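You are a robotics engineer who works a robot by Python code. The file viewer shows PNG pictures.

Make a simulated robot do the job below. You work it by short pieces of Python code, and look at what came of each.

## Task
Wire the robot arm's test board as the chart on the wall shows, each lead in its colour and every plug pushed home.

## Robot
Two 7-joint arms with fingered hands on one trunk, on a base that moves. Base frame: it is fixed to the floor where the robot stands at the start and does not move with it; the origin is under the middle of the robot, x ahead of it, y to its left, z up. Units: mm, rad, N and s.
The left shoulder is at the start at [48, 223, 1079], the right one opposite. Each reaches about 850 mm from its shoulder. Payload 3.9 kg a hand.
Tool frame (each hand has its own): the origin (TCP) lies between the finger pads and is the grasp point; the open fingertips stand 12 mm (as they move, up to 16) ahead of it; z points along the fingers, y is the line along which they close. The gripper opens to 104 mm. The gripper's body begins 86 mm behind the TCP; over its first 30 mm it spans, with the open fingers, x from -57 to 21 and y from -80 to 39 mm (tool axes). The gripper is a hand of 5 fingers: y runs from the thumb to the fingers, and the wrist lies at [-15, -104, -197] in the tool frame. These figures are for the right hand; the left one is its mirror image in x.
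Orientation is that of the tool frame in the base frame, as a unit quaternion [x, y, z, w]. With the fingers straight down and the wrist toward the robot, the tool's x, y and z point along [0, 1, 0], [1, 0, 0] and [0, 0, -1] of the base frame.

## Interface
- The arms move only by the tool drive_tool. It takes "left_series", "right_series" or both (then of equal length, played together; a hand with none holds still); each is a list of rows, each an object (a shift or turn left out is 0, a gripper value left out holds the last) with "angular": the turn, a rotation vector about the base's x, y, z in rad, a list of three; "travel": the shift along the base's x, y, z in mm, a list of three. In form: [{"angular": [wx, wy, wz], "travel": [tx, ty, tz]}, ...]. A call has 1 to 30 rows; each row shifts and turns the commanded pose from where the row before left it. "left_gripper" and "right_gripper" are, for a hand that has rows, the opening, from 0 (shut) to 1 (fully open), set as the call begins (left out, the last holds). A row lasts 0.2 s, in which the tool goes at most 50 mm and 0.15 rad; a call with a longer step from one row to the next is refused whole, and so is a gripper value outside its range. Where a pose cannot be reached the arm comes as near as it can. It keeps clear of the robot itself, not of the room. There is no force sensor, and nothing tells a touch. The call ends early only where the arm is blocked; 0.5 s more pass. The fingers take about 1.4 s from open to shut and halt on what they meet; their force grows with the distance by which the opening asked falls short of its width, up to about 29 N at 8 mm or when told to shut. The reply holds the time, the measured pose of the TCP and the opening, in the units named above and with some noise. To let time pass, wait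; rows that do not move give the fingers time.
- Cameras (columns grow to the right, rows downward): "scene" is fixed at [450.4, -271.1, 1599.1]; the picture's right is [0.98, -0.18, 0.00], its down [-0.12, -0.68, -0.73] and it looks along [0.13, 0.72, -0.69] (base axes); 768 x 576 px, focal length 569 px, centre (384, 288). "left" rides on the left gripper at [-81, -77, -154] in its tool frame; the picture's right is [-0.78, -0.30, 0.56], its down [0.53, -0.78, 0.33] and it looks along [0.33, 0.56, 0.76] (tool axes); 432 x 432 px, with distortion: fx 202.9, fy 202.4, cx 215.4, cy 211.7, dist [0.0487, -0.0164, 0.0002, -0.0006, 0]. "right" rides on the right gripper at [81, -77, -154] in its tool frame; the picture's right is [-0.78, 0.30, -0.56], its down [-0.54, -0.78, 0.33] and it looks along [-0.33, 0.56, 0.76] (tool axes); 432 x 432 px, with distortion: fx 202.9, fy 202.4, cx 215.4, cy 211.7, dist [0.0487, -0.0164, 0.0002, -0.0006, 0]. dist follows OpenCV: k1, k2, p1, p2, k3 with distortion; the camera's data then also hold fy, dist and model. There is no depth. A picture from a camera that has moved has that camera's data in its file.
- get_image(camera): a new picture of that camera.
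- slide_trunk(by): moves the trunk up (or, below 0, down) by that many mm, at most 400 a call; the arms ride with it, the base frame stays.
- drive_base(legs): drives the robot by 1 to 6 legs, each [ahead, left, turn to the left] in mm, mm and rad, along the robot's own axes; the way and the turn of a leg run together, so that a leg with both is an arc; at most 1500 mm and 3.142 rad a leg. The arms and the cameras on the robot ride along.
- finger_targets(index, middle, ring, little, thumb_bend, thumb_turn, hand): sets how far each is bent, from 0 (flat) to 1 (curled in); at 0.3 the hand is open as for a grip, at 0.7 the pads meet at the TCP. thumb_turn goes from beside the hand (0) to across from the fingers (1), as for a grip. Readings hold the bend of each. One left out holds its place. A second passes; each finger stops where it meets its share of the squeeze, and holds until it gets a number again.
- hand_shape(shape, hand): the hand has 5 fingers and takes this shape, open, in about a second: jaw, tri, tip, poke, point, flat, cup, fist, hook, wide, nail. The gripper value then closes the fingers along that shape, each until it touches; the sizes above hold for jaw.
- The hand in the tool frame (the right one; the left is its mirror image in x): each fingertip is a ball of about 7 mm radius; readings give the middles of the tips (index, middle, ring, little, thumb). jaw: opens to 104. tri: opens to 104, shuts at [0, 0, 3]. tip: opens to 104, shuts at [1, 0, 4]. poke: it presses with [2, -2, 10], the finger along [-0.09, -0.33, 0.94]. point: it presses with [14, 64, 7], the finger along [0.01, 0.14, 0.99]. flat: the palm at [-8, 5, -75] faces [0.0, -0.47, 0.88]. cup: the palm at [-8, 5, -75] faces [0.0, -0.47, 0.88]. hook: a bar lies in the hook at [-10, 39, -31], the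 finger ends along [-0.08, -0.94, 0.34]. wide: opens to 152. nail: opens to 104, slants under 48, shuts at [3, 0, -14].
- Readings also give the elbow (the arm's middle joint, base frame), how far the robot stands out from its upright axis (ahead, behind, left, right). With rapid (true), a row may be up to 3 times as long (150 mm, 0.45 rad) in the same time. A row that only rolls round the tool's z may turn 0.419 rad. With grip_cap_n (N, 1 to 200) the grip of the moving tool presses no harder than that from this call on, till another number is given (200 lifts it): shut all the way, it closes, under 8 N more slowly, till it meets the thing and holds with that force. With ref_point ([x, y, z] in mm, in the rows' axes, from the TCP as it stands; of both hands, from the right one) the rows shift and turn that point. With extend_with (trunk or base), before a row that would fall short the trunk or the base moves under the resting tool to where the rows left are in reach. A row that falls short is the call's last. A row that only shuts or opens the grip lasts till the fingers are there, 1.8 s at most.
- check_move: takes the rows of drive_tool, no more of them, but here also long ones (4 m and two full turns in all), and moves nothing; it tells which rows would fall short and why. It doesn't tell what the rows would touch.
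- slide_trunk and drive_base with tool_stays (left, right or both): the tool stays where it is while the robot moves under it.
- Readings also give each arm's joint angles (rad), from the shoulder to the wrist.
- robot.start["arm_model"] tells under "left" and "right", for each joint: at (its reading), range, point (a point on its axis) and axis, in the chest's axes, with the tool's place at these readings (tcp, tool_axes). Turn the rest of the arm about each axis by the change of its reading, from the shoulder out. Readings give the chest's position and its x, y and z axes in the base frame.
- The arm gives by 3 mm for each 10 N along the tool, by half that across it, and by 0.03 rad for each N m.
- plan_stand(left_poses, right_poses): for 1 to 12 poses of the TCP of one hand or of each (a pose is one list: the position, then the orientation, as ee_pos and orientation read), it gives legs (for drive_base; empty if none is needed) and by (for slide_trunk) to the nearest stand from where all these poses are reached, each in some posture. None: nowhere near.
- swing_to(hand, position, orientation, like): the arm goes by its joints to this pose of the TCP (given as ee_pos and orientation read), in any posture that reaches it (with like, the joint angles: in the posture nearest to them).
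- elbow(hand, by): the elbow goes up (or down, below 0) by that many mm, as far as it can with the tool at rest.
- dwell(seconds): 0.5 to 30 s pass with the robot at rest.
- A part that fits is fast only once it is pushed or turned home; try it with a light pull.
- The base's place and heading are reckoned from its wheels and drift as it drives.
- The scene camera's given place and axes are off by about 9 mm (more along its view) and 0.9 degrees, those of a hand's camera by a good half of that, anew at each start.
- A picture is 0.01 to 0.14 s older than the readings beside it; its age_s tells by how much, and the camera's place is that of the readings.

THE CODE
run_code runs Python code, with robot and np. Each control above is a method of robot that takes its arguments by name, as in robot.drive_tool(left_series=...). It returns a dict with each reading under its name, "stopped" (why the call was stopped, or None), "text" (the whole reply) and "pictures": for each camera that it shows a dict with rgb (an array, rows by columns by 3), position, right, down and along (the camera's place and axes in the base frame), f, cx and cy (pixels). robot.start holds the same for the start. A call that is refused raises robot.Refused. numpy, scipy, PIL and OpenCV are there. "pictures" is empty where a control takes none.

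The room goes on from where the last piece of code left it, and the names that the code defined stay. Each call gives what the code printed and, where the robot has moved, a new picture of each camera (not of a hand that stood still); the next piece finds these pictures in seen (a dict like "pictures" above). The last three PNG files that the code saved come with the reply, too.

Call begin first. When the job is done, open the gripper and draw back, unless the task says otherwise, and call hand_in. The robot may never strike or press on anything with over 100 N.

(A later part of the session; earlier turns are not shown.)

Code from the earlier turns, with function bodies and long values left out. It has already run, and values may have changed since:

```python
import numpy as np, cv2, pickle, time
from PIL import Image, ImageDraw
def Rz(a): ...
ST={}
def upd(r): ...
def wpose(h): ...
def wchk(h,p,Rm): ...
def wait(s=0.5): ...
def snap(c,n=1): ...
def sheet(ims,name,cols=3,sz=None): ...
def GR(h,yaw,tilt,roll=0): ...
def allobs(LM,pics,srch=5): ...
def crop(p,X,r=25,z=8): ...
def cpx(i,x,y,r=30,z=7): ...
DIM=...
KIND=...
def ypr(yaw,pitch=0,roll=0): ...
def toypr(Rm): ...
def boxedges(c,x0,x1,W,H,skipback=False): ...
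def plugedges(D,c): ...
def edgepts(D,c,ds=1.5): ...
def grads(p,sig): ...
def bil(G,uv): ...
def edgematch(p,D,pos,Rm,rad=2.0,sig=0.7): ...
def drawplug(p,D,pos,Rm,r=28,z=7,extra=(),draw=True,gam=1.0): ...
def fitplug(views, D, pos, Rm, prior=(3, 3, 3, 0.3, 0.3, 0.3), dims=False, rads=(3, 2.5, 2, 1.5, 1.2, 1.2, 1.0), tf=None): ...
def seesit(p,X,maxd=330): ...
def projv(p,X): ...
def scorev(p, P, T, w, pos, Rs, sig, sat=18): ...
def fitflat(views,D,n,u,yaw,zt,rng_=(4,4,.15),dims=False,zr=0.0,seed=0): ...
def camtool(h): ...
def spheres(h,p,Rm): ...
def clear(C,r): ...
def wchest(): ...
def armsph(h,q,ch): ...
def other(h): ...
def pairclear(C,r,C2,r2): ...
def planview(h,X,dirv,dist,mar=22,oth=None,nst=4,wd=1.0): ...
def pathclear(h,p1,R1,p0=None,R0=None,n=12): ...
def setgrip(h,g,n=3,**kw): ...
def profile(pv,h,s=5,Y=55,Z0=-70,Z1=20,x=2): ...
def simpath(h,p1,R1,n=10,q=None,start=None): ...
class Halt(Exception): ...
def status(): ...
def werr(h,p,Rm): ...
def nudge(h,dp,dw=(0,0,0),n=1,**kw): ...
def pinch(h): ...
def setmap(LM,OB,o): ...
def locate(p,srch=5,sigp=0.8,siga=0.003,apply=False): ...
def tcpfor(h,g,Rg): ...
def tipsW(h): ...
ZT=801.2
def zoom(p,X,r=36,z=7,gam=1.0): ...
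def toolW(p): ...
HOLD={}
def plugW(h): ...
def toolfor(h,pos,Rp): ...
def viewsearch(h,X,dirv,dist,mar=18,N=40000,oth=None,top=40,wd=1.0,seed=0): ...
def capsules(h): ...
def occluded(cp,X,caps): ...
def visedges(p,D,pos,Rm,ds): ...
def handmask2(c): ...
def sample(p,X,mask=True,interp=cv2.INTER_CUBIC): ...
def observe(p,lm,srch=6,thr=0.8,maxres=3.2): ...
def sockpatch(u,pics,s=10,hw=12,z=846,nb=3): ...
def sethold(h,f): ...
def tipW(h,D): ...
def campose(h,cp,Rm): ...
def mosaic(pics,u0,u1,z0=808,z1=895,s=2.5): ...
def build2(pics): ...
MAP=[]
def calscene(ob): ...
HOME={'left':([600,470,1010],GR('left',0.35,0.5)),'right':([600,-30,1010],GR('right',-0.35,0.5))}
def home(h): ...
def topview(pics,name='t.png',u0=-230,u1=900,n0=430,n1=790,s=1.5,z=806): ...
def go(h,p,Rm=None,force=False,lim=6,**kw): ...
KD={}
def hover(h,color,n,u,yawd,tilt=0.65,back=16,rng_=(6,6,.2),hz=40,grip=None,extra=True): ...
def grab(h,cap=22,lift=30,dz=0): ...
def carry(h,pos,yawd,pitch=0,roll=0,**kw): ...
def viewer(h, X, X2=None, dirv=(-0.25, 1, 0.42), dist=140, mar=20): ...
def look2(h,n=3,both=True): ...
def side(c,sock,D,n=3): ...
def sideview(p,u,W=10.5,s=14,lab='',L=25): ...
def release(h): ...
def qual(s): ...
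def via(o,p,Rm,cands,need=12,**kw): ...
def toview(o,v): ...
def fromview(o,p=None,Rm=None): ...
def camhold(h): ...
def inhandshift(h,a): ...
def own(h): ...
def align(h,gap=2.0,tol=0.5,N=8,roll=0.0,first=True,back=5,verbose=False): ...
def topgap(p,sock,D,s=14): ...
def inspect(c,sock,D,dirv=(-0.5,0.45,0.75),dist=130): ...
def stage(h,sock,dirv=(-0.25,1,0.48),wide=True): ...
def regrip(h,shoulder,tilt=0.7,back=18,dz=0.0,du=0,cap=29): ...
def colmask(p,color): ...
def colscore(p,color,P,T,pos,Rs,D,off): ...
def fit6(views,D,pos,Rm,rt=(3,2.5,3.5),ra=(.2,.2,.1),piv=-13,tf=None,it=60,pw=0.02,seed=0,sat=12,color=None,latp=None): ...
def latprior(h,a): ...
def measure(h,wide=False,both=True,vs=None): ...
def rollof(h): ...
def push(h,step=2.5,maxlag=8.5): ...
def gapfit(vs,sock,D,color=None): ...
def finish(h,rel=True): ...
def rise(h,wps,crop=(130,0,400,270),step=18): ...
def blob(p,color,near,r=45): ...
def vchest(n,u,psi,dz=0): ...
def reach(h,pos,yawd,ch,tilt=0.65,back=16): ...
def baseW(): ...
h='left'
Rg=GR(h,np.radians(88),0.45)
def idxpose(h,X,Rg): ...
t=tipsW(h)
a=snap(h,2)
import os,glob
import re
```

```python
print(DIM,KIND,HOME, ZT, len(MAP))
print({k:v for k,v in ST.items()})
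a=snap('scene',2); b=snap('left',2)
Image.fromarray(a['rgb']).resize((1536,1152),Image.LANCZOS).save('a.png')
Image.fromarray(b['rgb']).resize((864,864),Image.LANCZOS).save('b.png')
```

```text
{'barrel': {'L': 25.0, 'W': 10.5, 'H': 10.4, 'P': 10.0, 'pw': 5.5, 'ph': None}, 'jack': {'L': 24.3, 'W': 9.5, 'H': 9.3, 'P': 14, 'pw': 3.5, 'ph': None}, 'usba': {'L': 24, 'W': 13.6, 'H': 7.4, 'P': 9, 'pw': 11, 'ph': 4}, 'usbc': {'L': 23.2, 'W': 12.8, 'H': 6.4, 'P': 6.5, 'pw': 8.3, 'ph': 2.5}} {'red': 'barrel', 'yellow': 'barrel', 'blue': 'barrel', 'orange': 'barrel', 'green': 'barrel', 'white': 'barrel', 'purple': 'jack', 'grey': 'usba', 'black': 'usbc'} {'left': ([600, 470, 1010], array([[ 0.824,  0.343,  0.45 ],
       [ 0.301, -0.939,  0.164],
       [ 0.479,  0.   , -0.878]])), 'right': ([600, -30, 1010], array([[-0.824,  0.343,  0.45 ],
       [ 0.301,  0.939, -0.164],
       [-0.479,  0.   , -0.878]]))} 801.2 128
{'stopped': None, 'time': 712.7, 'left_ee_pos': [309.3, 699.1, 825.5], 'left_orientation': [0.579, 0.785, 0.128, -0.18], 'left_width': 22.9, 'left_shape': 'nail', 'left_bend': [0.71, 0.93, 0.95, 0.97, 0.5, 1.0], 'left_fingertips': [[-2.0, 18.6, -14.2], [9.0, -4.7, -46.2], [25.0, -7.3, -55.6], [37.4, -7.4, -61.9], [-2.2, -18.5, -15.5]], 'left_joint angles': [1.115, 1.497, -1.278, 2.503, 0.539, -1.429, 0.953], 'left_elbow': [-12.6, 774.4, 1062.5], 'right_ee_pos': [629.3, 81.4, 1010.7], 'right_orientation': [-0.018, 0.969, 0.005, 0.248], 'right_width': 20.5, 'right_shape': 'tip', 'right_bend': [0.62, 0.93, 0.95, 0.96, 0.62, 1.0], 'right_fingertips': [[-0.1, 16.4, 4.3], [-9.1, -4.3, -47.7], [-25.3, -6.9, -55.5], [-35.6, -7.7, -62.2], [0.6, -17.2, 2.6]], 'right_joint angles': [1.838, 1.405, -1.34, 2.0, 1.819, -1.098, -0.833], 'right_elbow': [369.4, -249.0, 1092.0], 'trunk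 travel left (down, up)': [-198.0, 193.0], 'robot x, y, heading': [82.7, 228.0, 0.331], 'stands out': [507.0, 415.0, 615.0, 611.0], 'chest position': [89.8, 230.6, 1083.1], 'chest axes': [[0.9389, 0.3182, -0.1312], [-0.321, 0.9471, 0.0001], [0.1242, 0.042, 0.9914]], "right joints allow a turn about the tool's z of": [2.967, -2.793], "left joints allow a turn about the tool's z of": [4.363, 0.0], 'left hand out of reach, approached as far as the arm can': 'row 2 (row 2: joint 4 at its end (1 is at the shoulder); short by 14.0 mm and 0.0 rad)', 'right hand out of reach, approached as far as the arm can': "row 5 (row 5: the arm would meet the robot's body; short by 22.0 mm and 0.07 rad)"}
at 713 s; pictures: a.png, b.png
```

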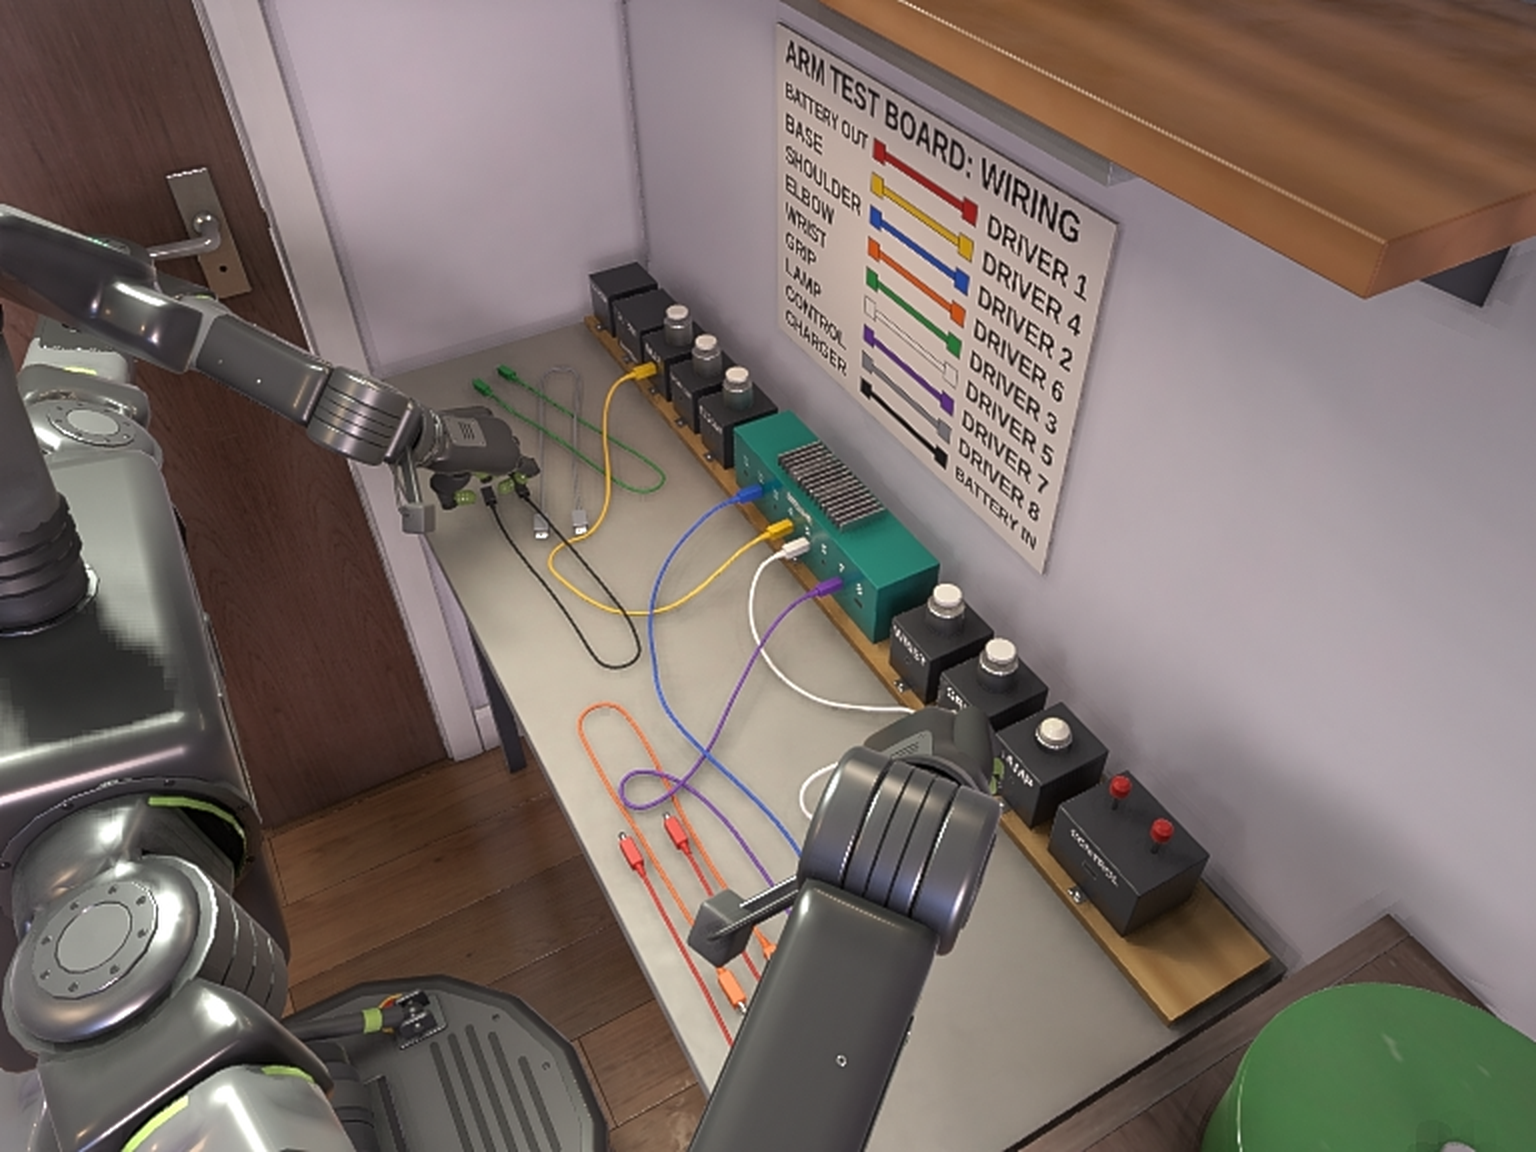

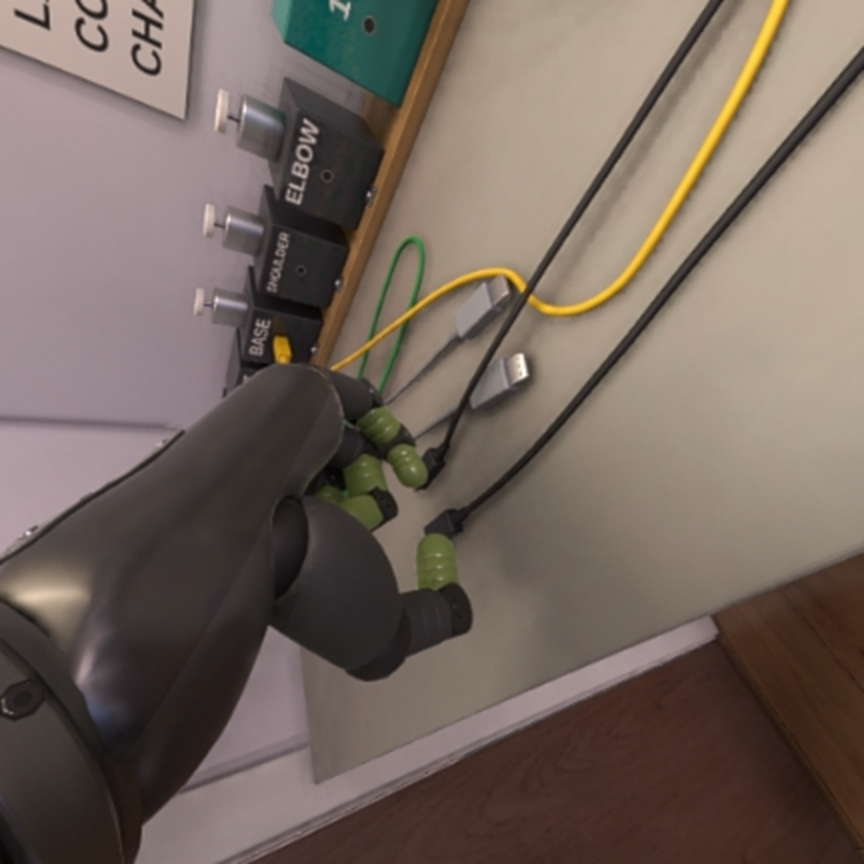

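```python
h='left'
nudge(h,[12,0,14],n=2); status()
Rg=GR(h,np.radians(88),0.45)
go(h,tcpfor(h,[560,575,ZT+50],Rg),Rg,step=15); wait(0.6)
a=snap(h,3); a['caps']=capsules(h); D=DIM['usbc']; ims=[]
for n,u in ((565,592),(527,596)):
    f=fitflat([a],D,n,u,np.radians(90),ZT,(12,12,.4)); print(f['pos'].round(1),np.degrees(f['yaw']).round(1),f['score']); ims.append(drawplug(a,D,f['pos'],f['R'],r=36,z=7,gam=.6))
sheet(ims,'g.png'); s=snap('scene',2); topview([s,a],u0=250,u1=900,s=1.8); status()
```

```text
left [532.2 558.5 840.5] q [ 1.15  1.48 -1.24  2.48  0.6  -1.45  0.91] elb [ 249.  734. 1059.] w 22.9 clr hand 43 arm 50
right [ 621.3 -129.3 1010.7] q [ 1.84  1.4  -1.34  2.    1.82 -1.1  -0.83] elb [ 267. -356. 1092.] w 20.5 clr hand 129 arm 211
[564.8 589.1 804.4] 91.2 0.34711709951315023
[531.3 596.4 804.4] 83.8 0.39485206843761567
left [560.8 583.6 839.3] q [ 1.16  1.48 -1.22  2.36  0.62 -1.37  0.83] elb [ 249.  734. 1059.] w 22.9 clr hand 42 arm 50
right [ 621.3 -129.3 1010.7] q [ 1.84  1.4  -1.34  2.    1.82 -1.1  -0.83] elb [ 267. -356. 1092.] w 20.5 clr hand 129 arm 211
at 715 s; pictures: scene, left, g.png, t.png
```

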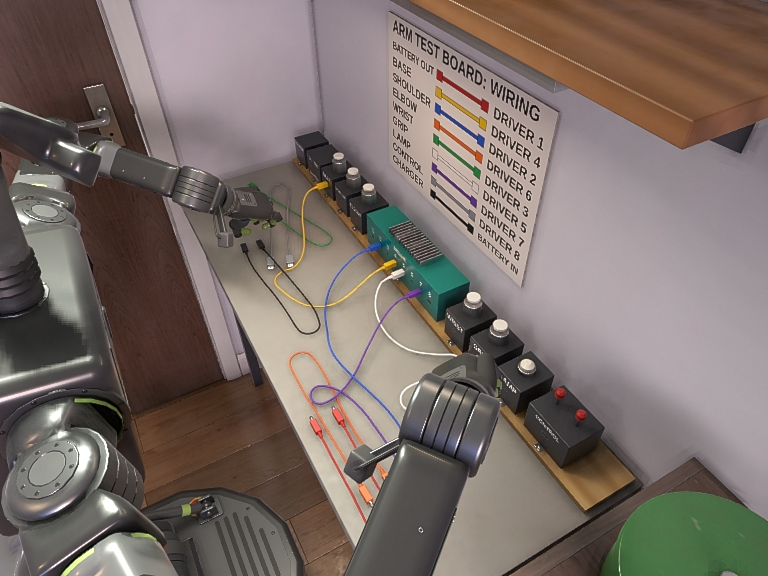

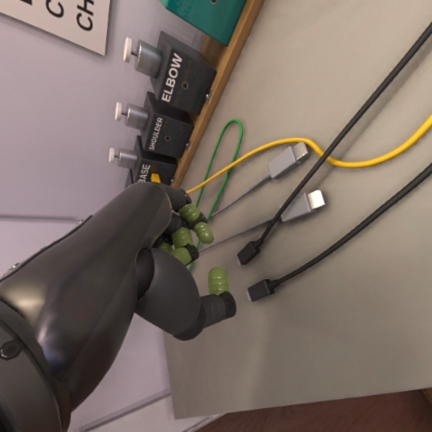

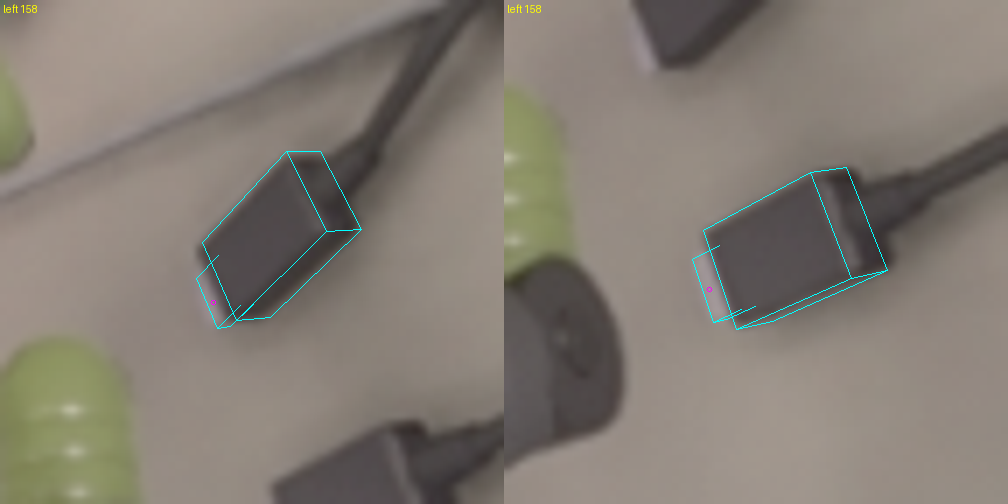

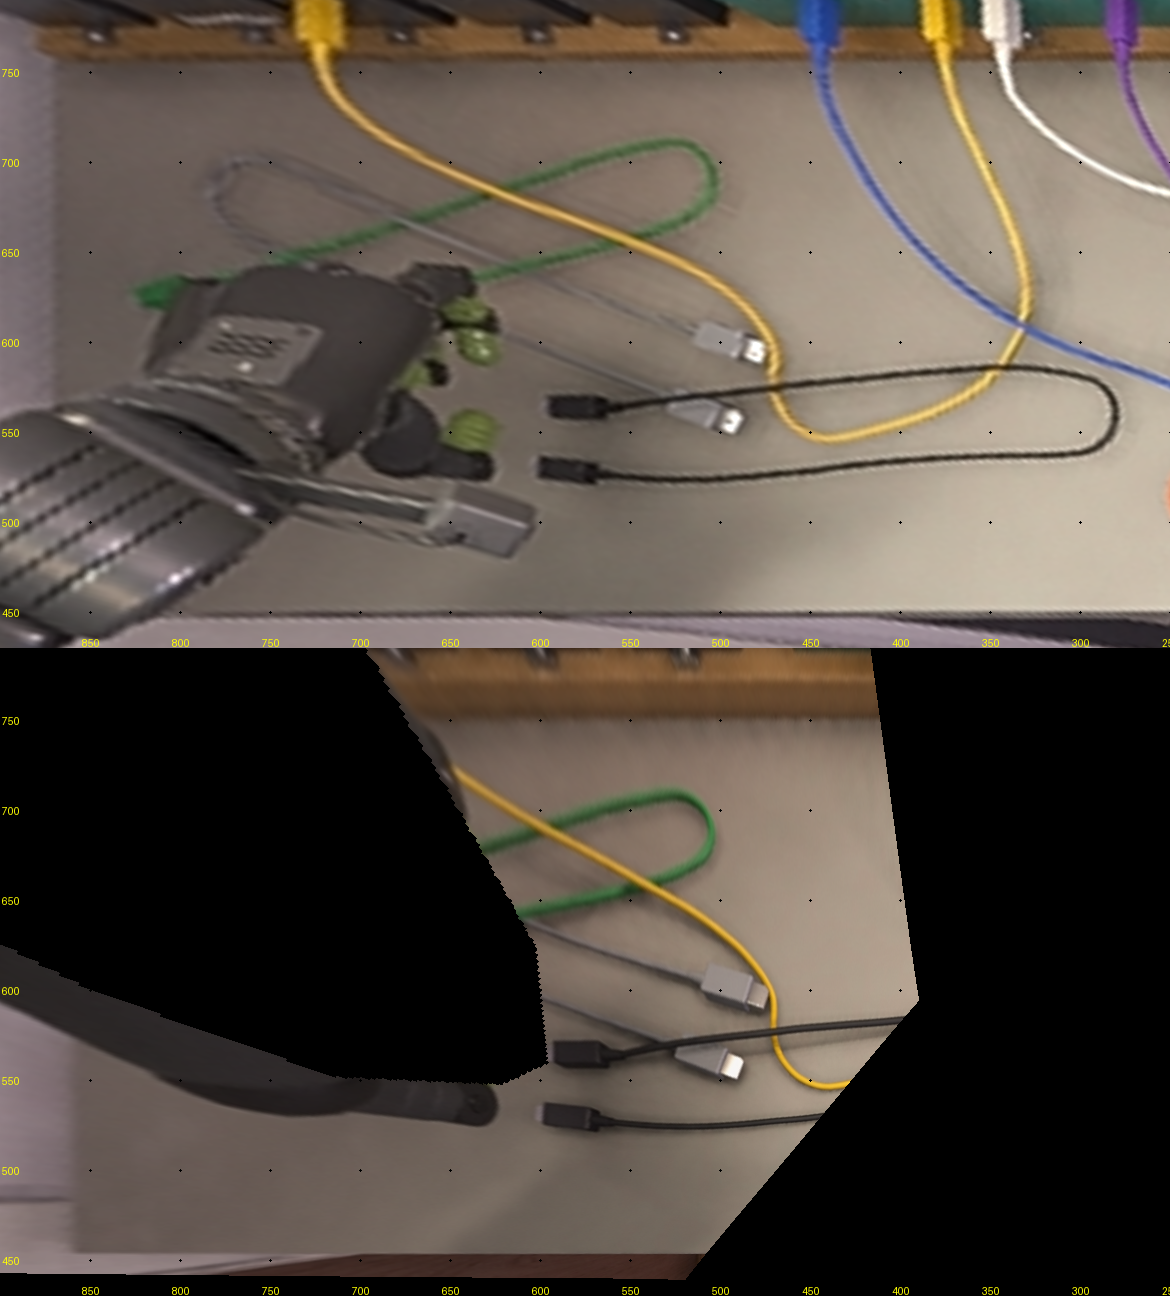

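```python
h='left'
nudge(h,[0,0,30],n=2); upd(robot.hand_shape(shape='tip',hand=h)); setgrip(h,0.22,8); print(ST['left_fingertips'],ST['left_width'])
im=hover(h,'black',531.3,596.4,83.8,tilt=0.3,back=12,hz=30,grip=0.21,rng_=(3,3,.1)); status()
k=KD[h]; f=k['f']; Rg=GR(h,f['yaw'],k['tilt']); g=f['pos']+f['R']@[-k['back'],0,0]
go(h,tcpfor(h,[g[0],g[1],ZT+16],Rg),Rg,step=12,lim=0); t=tipsW(h).mean(0)
nudge(h,[(g[0]-t[0])*.7,(g[1]-t[1])*.7,ZT+6.0-t[2]],n=3); print('tips',tipsW(h).round(1).tolist(),'want',g.round(1))
setgrip(h,0.0,12,grip_cap_n=3); print('closed',ST[h+'_width'],tipsW(h).round(1).tolist())
wait(0.5); a=snap(h,2); sheet([im,zoom(a,g,gam=.6)],'g.png'); status()
```

```text
[[0.4, 18.6, 4.5], [9.0, -4.7, -46.2], [24.8, -7.9, -55.0], [36.2, -6.8, -61.6], [0.4, -18.8, 2.8]] 24.8
seen [531.8 599.4 804.4] 84.3 score 0.33
left [530.7 584.3 838.8] q [ 1.13  1.69 -1.23  2.41  0.76 -1.06  0.79] elb [ 193.  736. 1098.] w 18.5 clr hand 44 arm 46
right [ 621.1 -129.1 1010.8] q [ 1.84  1.4  -1.34  2.    1.82 -1.1  -0.83] elb [ 267. -356. 1092.] w 20.5 clr hand 130 arm 211
tips [[550.3, 585.6, 808.5], [512.2, 588.7, 809.7]] want [530.6 587.5 804.4]
closed 5.5 [[542.4, 585.8, 809.5], [519.1, 588.3, 811.8]]
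left [531.3 586.1 814.7] q [ 1.07  1.66 -1.28  2.38  0.64 -1.02  0.86] elb [ 199.  739. 1089.] w 5.5 clr hand 18 arm 45
right [ 621.4 -130.  1011.4] q [ 1.84  1.4  -1.34  2.    1.82 -1.1  -0.83] elb [ 267. -356. 1092.] w 20.5 clr hand 131 arm 212
at 728 s; pictures: scene, left, g.png
```

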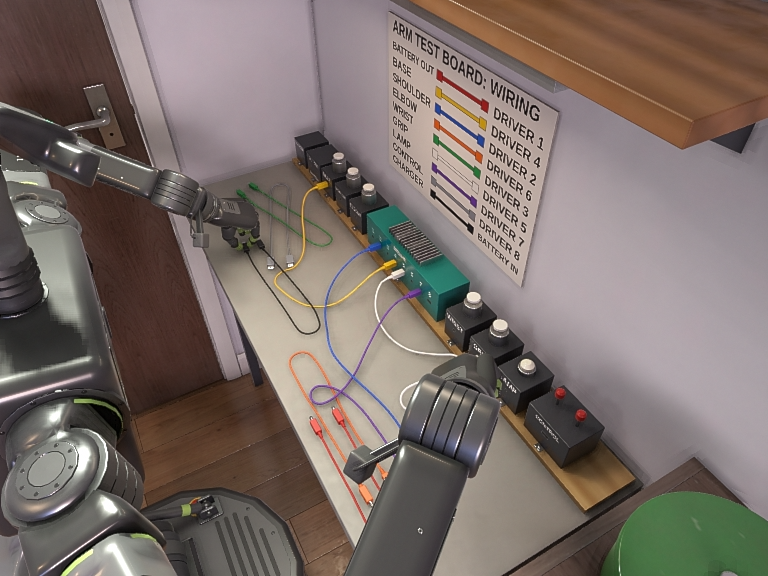

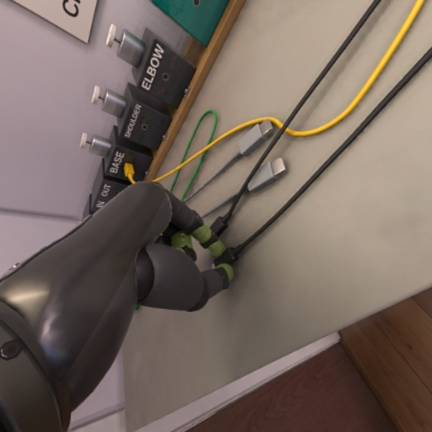

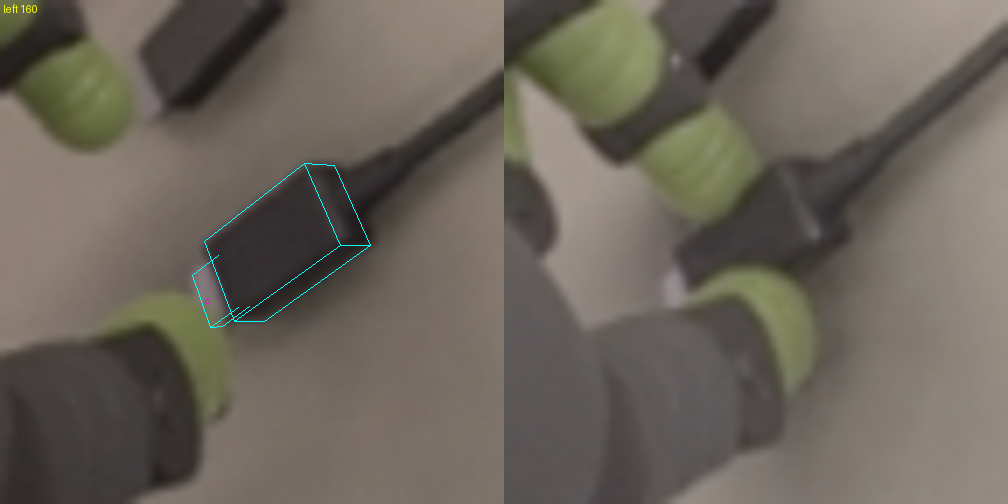

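```python
h='left'
nudge(h,[0,0,-1.0],n=1); nudge(h,[-18,45,0],n=8); print(ST[h+'_width'],tipsW(h).round(1).tolist())
wait(0.5); a=snap(h,2); g=tipsW(h).mean(0); sheet([zoom(a,g,r=60,z=6,gam=.6)],'g.png'); status()
```

```text
7.3 [[526.0, 629.9, 806.6], [503.7, 629.9, 808.6]]
left [514.7 630.2 811.9] q [ 1.13  1.81 -1.39  2.33  0.68 -0.83  0.77] elb [ 155.  736. 1114.] w 5.7 clr hand 18 arm 53
right [ 621.  -130.5 1011.4] q [ 1.83  1.4  -1.34  2.    1.82 -1.09 -0.83] elb [ 270. -358. 1092.] w 20.5 clr hand 129 arm 211
at 731 s; pictures: scene, left, g.png
```

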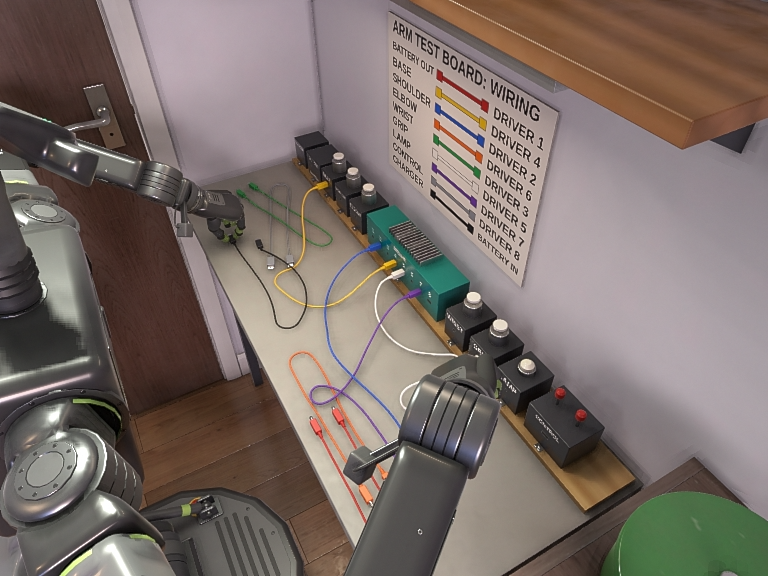

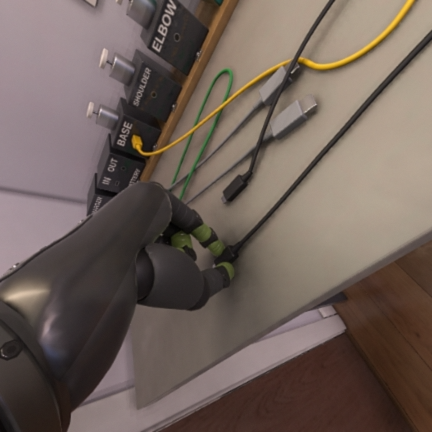

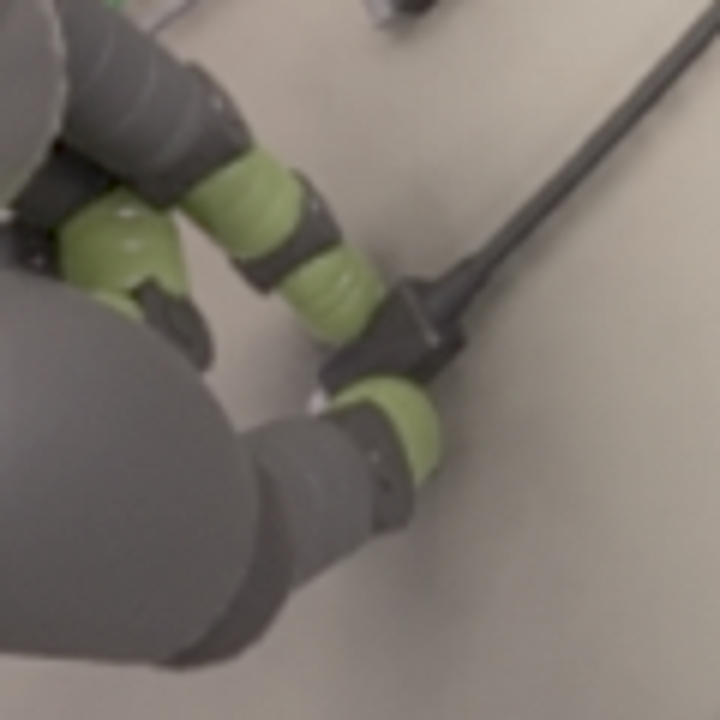

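```python
h='left'
nudge(h,[-22,100,0.5],n=14); print(ST[h+'_width'],tipsW(h).round(1).tolist())
wait(0.5); a=snap(h,2); g=tipsW(h).mean(0); ims=[zoom(a,g,r=36,z=7,gam=.6)]
nudge(h,[0,0,12],n=4); wait(0.5); print(ST[h+'_width'],tipsW(h).round(1).tolist(),ST[h+'_fingertips']); a=snap(h,2); g=tipsW(h).mean(0); ims+=[zoom(a,g,r=36,z=7,gam=.6)]
sheet(ims,'g.png'); status()
```

```text
5.4 [[502.5, 730.0, 807.7], [480.2, 732.3, 810.0]]
0.3 [[493.2, 733.3, 816.5], [482.6, 735.9, 818.0]] [[-1.5, 3.7, 4.3], [7.7, -4.1, -48.0], [25.2, -6.8, -56.5], [36.4, -8.0, -62.0], [0.4, -7.1, 3.2]]
left [489.5 733.9 821. ] q [ 0.99  2.   -1.34  2.11  0.99 -0.48  0.42] elb [ 115.  718. 1159.] w 0.3 clr hand 27 arm 84
right [ 621.3 -128.7 1011.1] q [ 1.83  1.4  -1.34  2.    1.82 -1.09 -0.83] elb [ 270. -358. 1092.] w 20.5 clr hand 130 arm 211
at 736 s; pictures: scene, left, g.png
```

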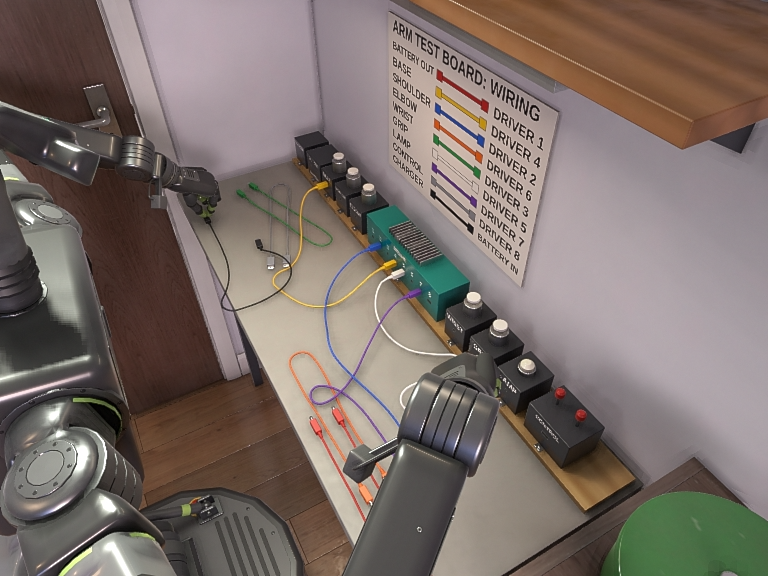

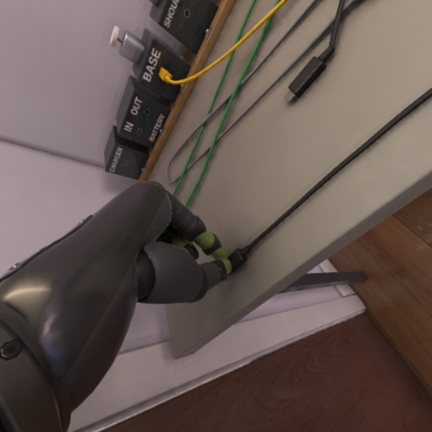

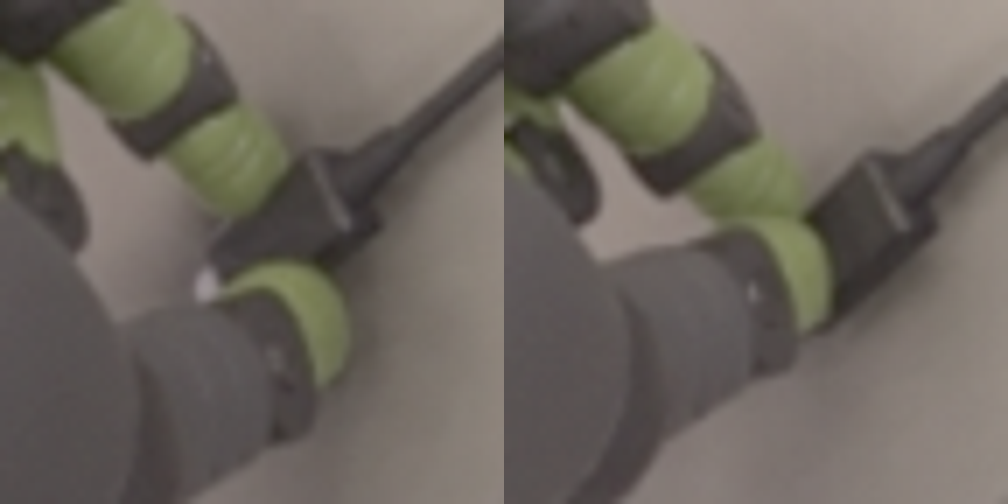

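```python
h='left'
nudge(h,[10,0,45],n=3); upd(robot.hand_shape(shape='nail',hand=h)); setgrip(h,0.22,8); print(ST['left_fingertips'],ST['left_width'])
Rg=GR(h,np.radians(88),0.6); go(h,tcpfor(h,[565,600,ZT+70],Rg),Rg)
im=hover(h,'black',565,594,88,tilt=0.7,back=12,hz=35,grip=0.22,rng_=(10,10,.4)); status()
s=snap('scene',2); topview([s],u0=250,u1=900,s=1.8); sheet([im],'g.png')
```

```text
[[-2.9, 19.1, -14.6], [8.8, -4.2, -47.2], [25.1, -7.3, -54.6], [37.9, -8.2, -61.4], [-2.2, -19.6, -14.5]] 23.3
seen [565.3 595.2 804.4] 83.6 score 0.36
left [565.9 593.4 834. ] q [ 0.9   1.33 -1.05  2.36  0.35 -1.61  0.73] elb [ 278.  723. 1017.] w 23.3 clr hand 34 arm 61
right [ 621.7 -130.  1010.4] q [ 1.83  1.4  -1.34  2.    1.82 -1.09 -0.83] elb [ 270. -358. 1092.] w 20.5 clr hand 129 arm 210
at 746 s; pictures: scene, left, t.png, g.png
```

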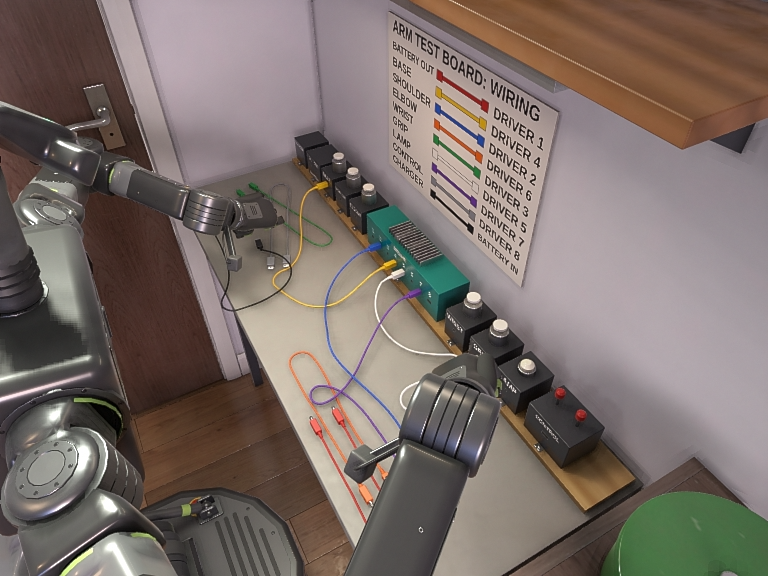

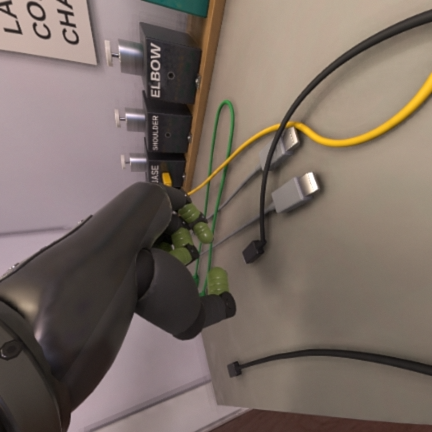

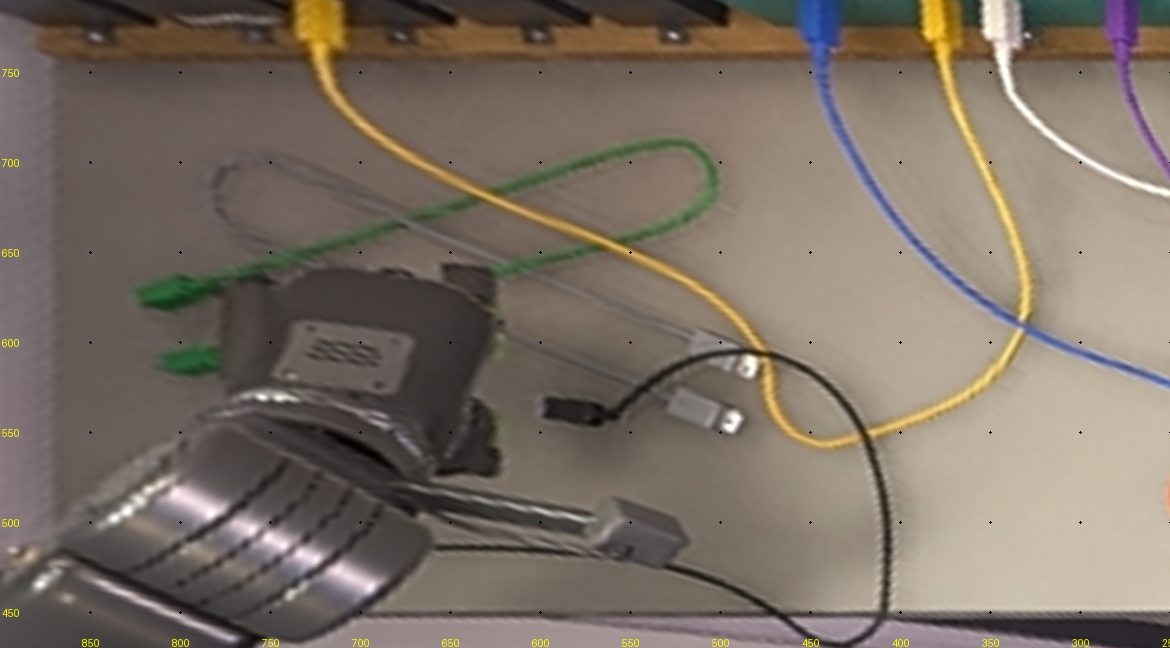

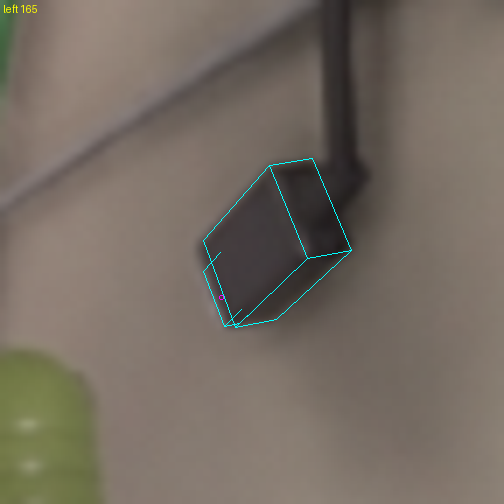

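```python
h='left'
def ngrab(h,zt=4.5,cap=5,lift=16):
    k=KD[h]; f=k['f']; Rg=GR(h,f['yaw'],k['tilt'],k.get('roll',0)); g=f['pos']+f['R']@[-k['back'],0,0]
    go(h,tcpfor(h,[g[0],g[1],ZT+17],Rg),Rg,step=12,lim=0); t=tipsW(h).mean(0)
    nudge(h,[(g[0]-t[0])*.7,(g[1]-t[1])*.7,ZT+9-t[2]],n=3); log=[tipsW(h)[:,2].round(1).tolist()]
    for i in range(int(round((9-zt)/1.5))): nudge(h,[0,0,-1.5]); log.append(tipsW(h)[:,2].round(1).tolist())
    print('z',log,'tips',tipsW(h).round(1).tolist(),'want',g.round(1))
    setgrip(h,0.0,10,grip_cap_n=cap); p,Rm=wpose(h); t=tipsW(h).mean(0); print('closed',ST[h+'_width'],tipsW(h).round(1).tolist(),ST[h+'_fingertips'])
    lat=f['R'][:,1]*((t-f['pos'])@f['R'][:,1]); HOLD[h]=[Rm.T@(f['pos']+lat-p),Rm.T@f['R']]
    a=snap(h,2); ims=[drawplug(a,k['D'],*plugW(h),r=36,z=7,gam=.6)]
    nudge(h,[0,0,lift],n=max(2,int(lift/6))); wait(0.5); a=snap(h,2); print('lifted',ST[h+'_width'],ST[h+'_fingertips'][0],ST[h+'_fingertips'][4])
    return ims+[drawplug(a,k['D'],*plugW(h),r=36,z=7,gam=.6)]
sheet(ngrab(h),'g.png'); status()
```

```text
z [[811.2, 811.7], [809.7, 810.2], [809.0, 809.3], [808.7, 809.1]] tips [[581.6, 580.4, 808.7], [544.3, 584.7, 809.1]] want [564.  583.3 804.4]
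closed 10.0 [[576.5, 581.5, 808.2], [552.4, 582.9, 809.3]] [[-2.9, 11.7, -14.3], [8.3, -3.0, -56.7], [24.4, -6.6, -62.5], [37.6, -5.5, -69.2], [-3.2, -12.4, -16.0]]
lifted 9.3 [-2.9, 11.7, -14.3] [-3.4, -12.8, -15.1]
left [564.2 594.3 812.5] q [ 0.84  1.37 -1.08  2.35  0.29 -1.49  0.73] elb [ 266.  728. 1025.] w 9.3 clr hand 13 arm 57
right [ 621.7 -130.  1010.6] q [ 1.83  1.4  -1.34  2.    1.82 -1.09 -0.83] elb [ 270. -358. 1092.] w 20.5 clr hand 129 arm 210
at 753 s; pictures: scene, left, g.png
```

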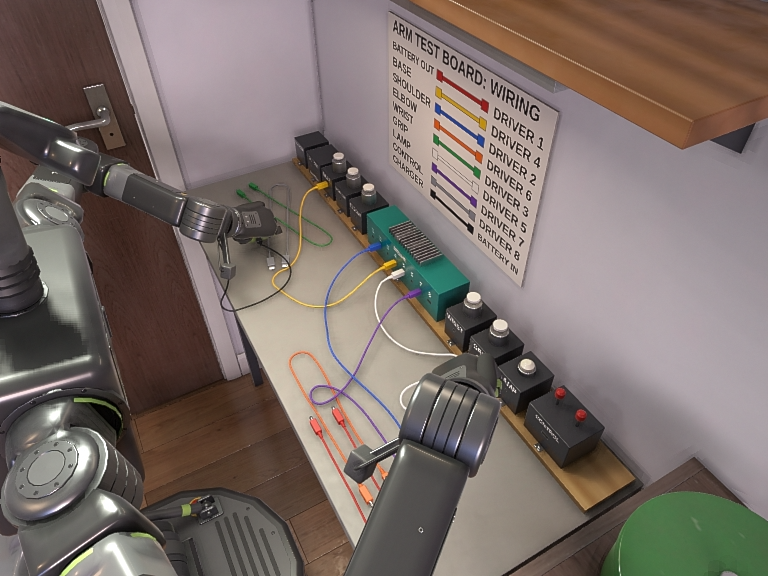

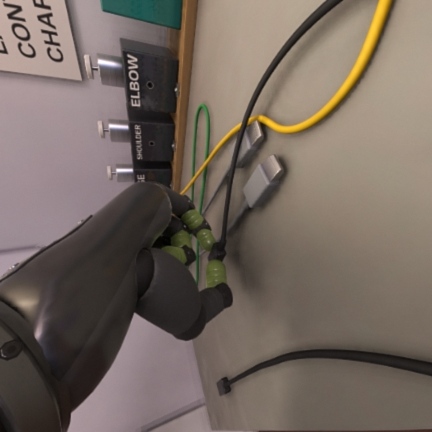

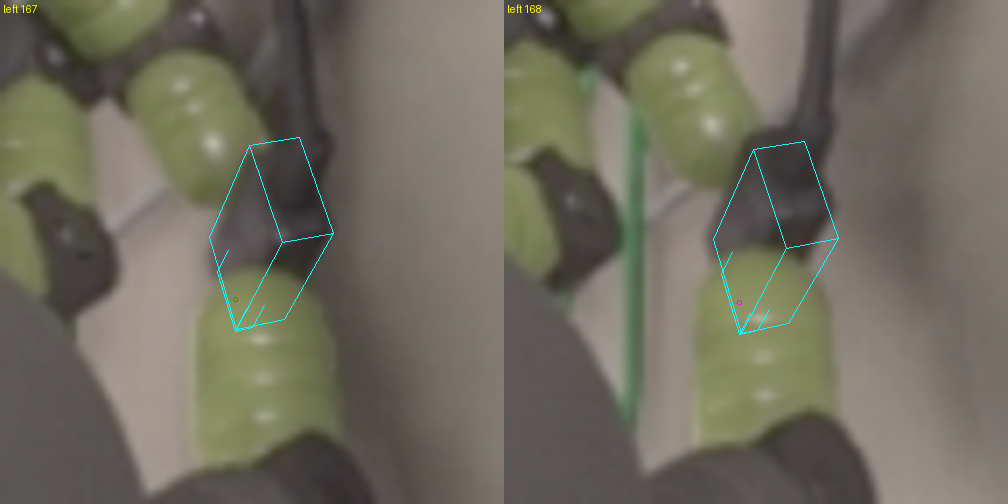

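```python
h='left'
carry(h,[560,700,ZT+22],80,step=15); wait(0.5); ims=[]
for cap in (5,12,20,29):
    setgrip(h,0.0,4,grip_cap_n=cap); wait(0.5); a=snap(h,2); print(cap,ST[h+'_width'],ST[h+'_fingertips'][0],ST[h+'_fingertips'][4]); ims.append(drawplug(a,KD[h]['D'],*plugW(h),r=30,z=7,gam=.6,draw=cap==5))
sheet(ims,'g.png',4); status(); s=snap('scene',2); topview([s],u0=250,u1=900,s=1.8)
```

```text
5 9.3 [-2.9, 11.7, -14.3] [-3.4, -12.8, -15.1]
12 8.1 [-4.4, 10.2, -13.2] [-3.2, -13.9, -14.8]
20 7.2 [-2.3, 9.8, -12.8] [-3.2, -13.2, -15.1]
29 7.3 [-2.3, 9.8, -12.8] [-3.2, -13.2, -15.1]
left [561.4 699.5 817.6] q [ 0.86  1.7  -1.15  2.21  0.35 -0.98  0.69] elb [ 196.  739. 1100.] w 7.3 clr hand 18 arm 47
right [ 621.4 -129.7 1010.7] q [ 1.84  1.4  -1.34  2.    1.82 -1.1  -0.83] elb [ 269. -358. 1090.] w 20.5 clr hand 130 arm 211
at 762 s; pictures: scene, left, g.png, t.png
```

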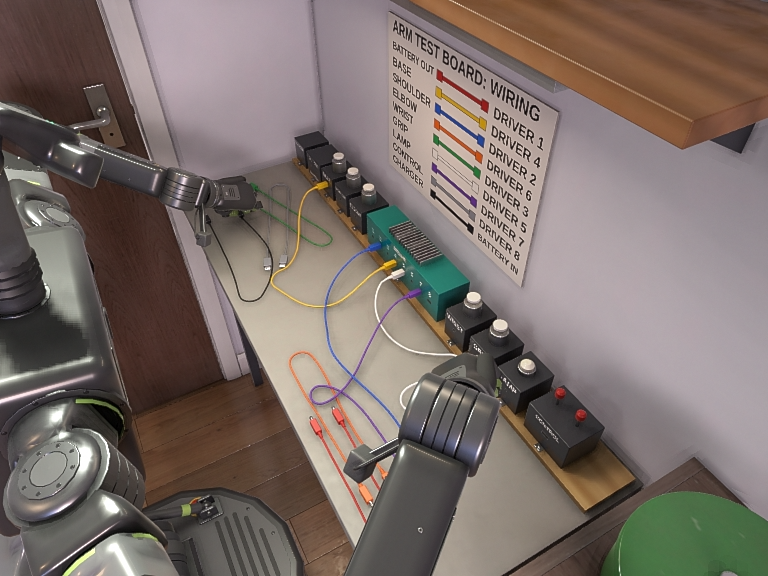

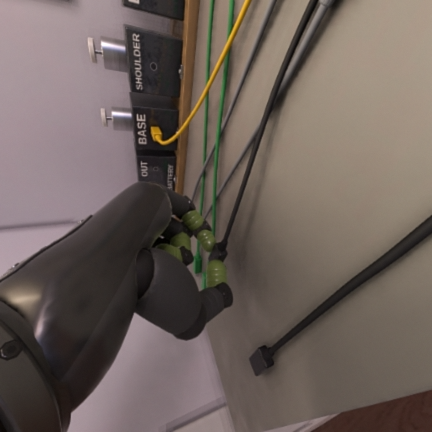

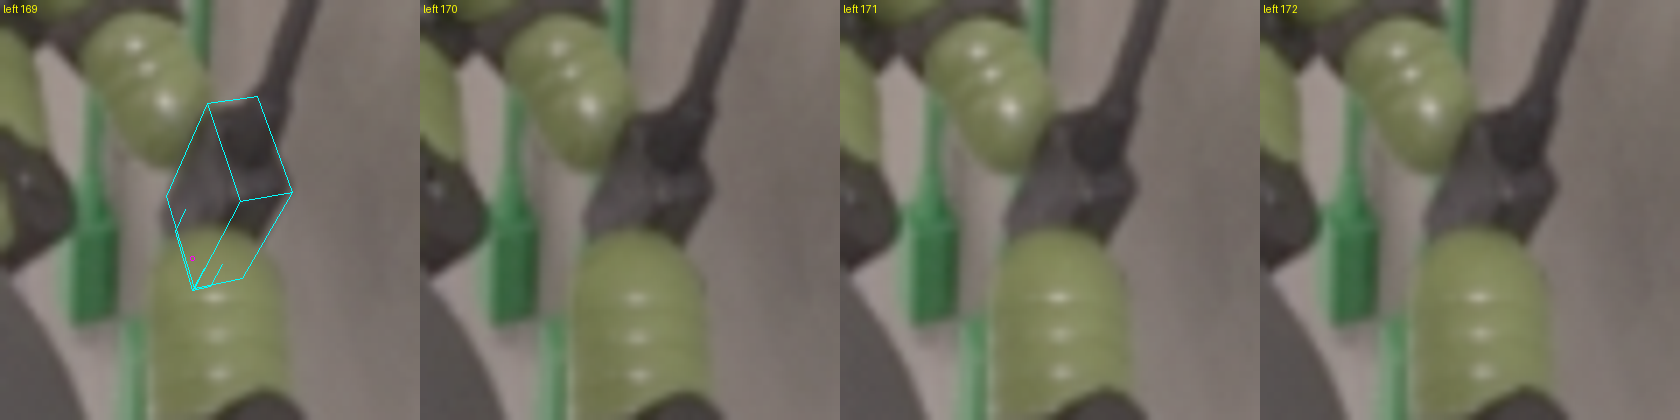

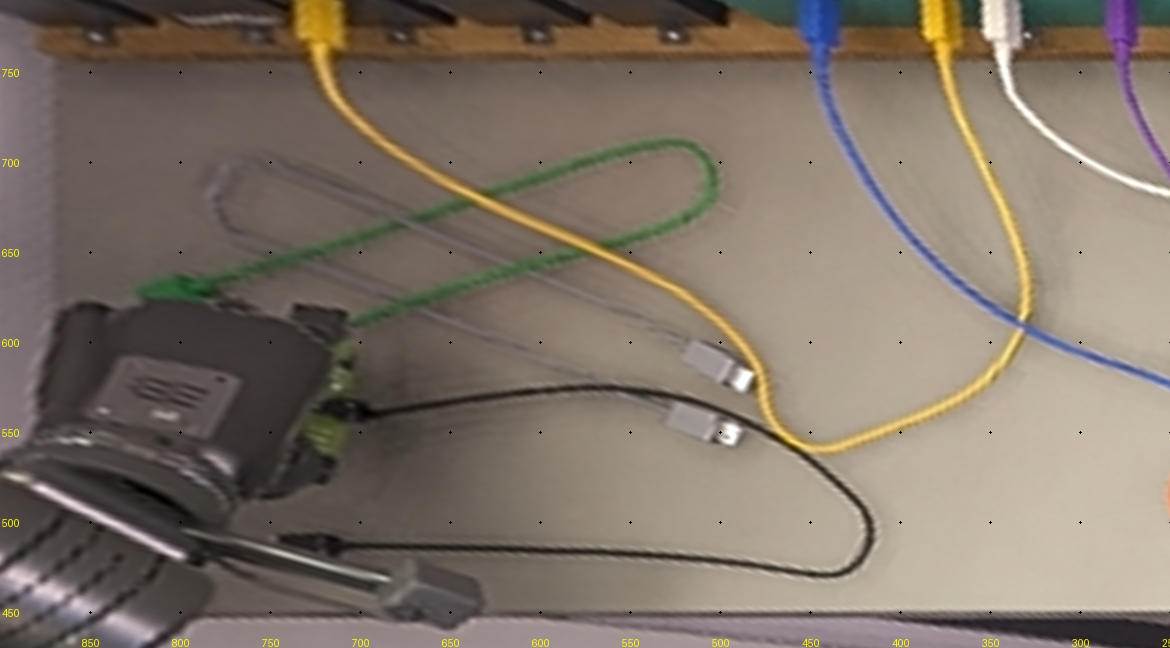

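```python
h='left'
setgrip(h,0.0,2,grip_cap_n=12)
print(wchk(h,*toolfor(h,[528,815,ZT+24],ypr(np.radians(88))))[:300]); print(simpath(h,*toolfor(h,[528,815,ZT+24],ypr(np.radians(88)))))
carry(h,[528,815,ZT+24],88,step=15); wait(0.5); status(); s=snap('scene',2); topview([s],u0=250,u1=900,s=1.8)
```

```text
every row is in reach
left fingertips at the last pose, as now bent (base frame): [[245.0, 935.0, 829.0], [239.0, 912.0, 870.0], [235.0, 918.0, 887.0], [231.0, 924.0, 898.0], [223.0, 927.0, 830.0]]
{'hand': 16, 'tips': 6, 'arm': 47, 'pair': 632, 'err': 0.0, 'q': array([ 0.832,  1.851, -1.23 ,  1.988,  0.388, -0.705,  0.736])}
left [528.5 814.  820. ] q [ 0.82  1.86 -1.22  2.    0.38 -0.72  0.75] elb [ 161.  730. 1139.] w 7.1 clr hand 21 arm 60
right [ 621.3 -129.4 1010.8] q [ 1.84  1.4  -1.34  2.    1.82 -1.1  -0.83] elb [ 269. -358. 1090.] w 20.5 clr hand 130 arm 211
at 765 s; pictures: scene, left, t.png
```

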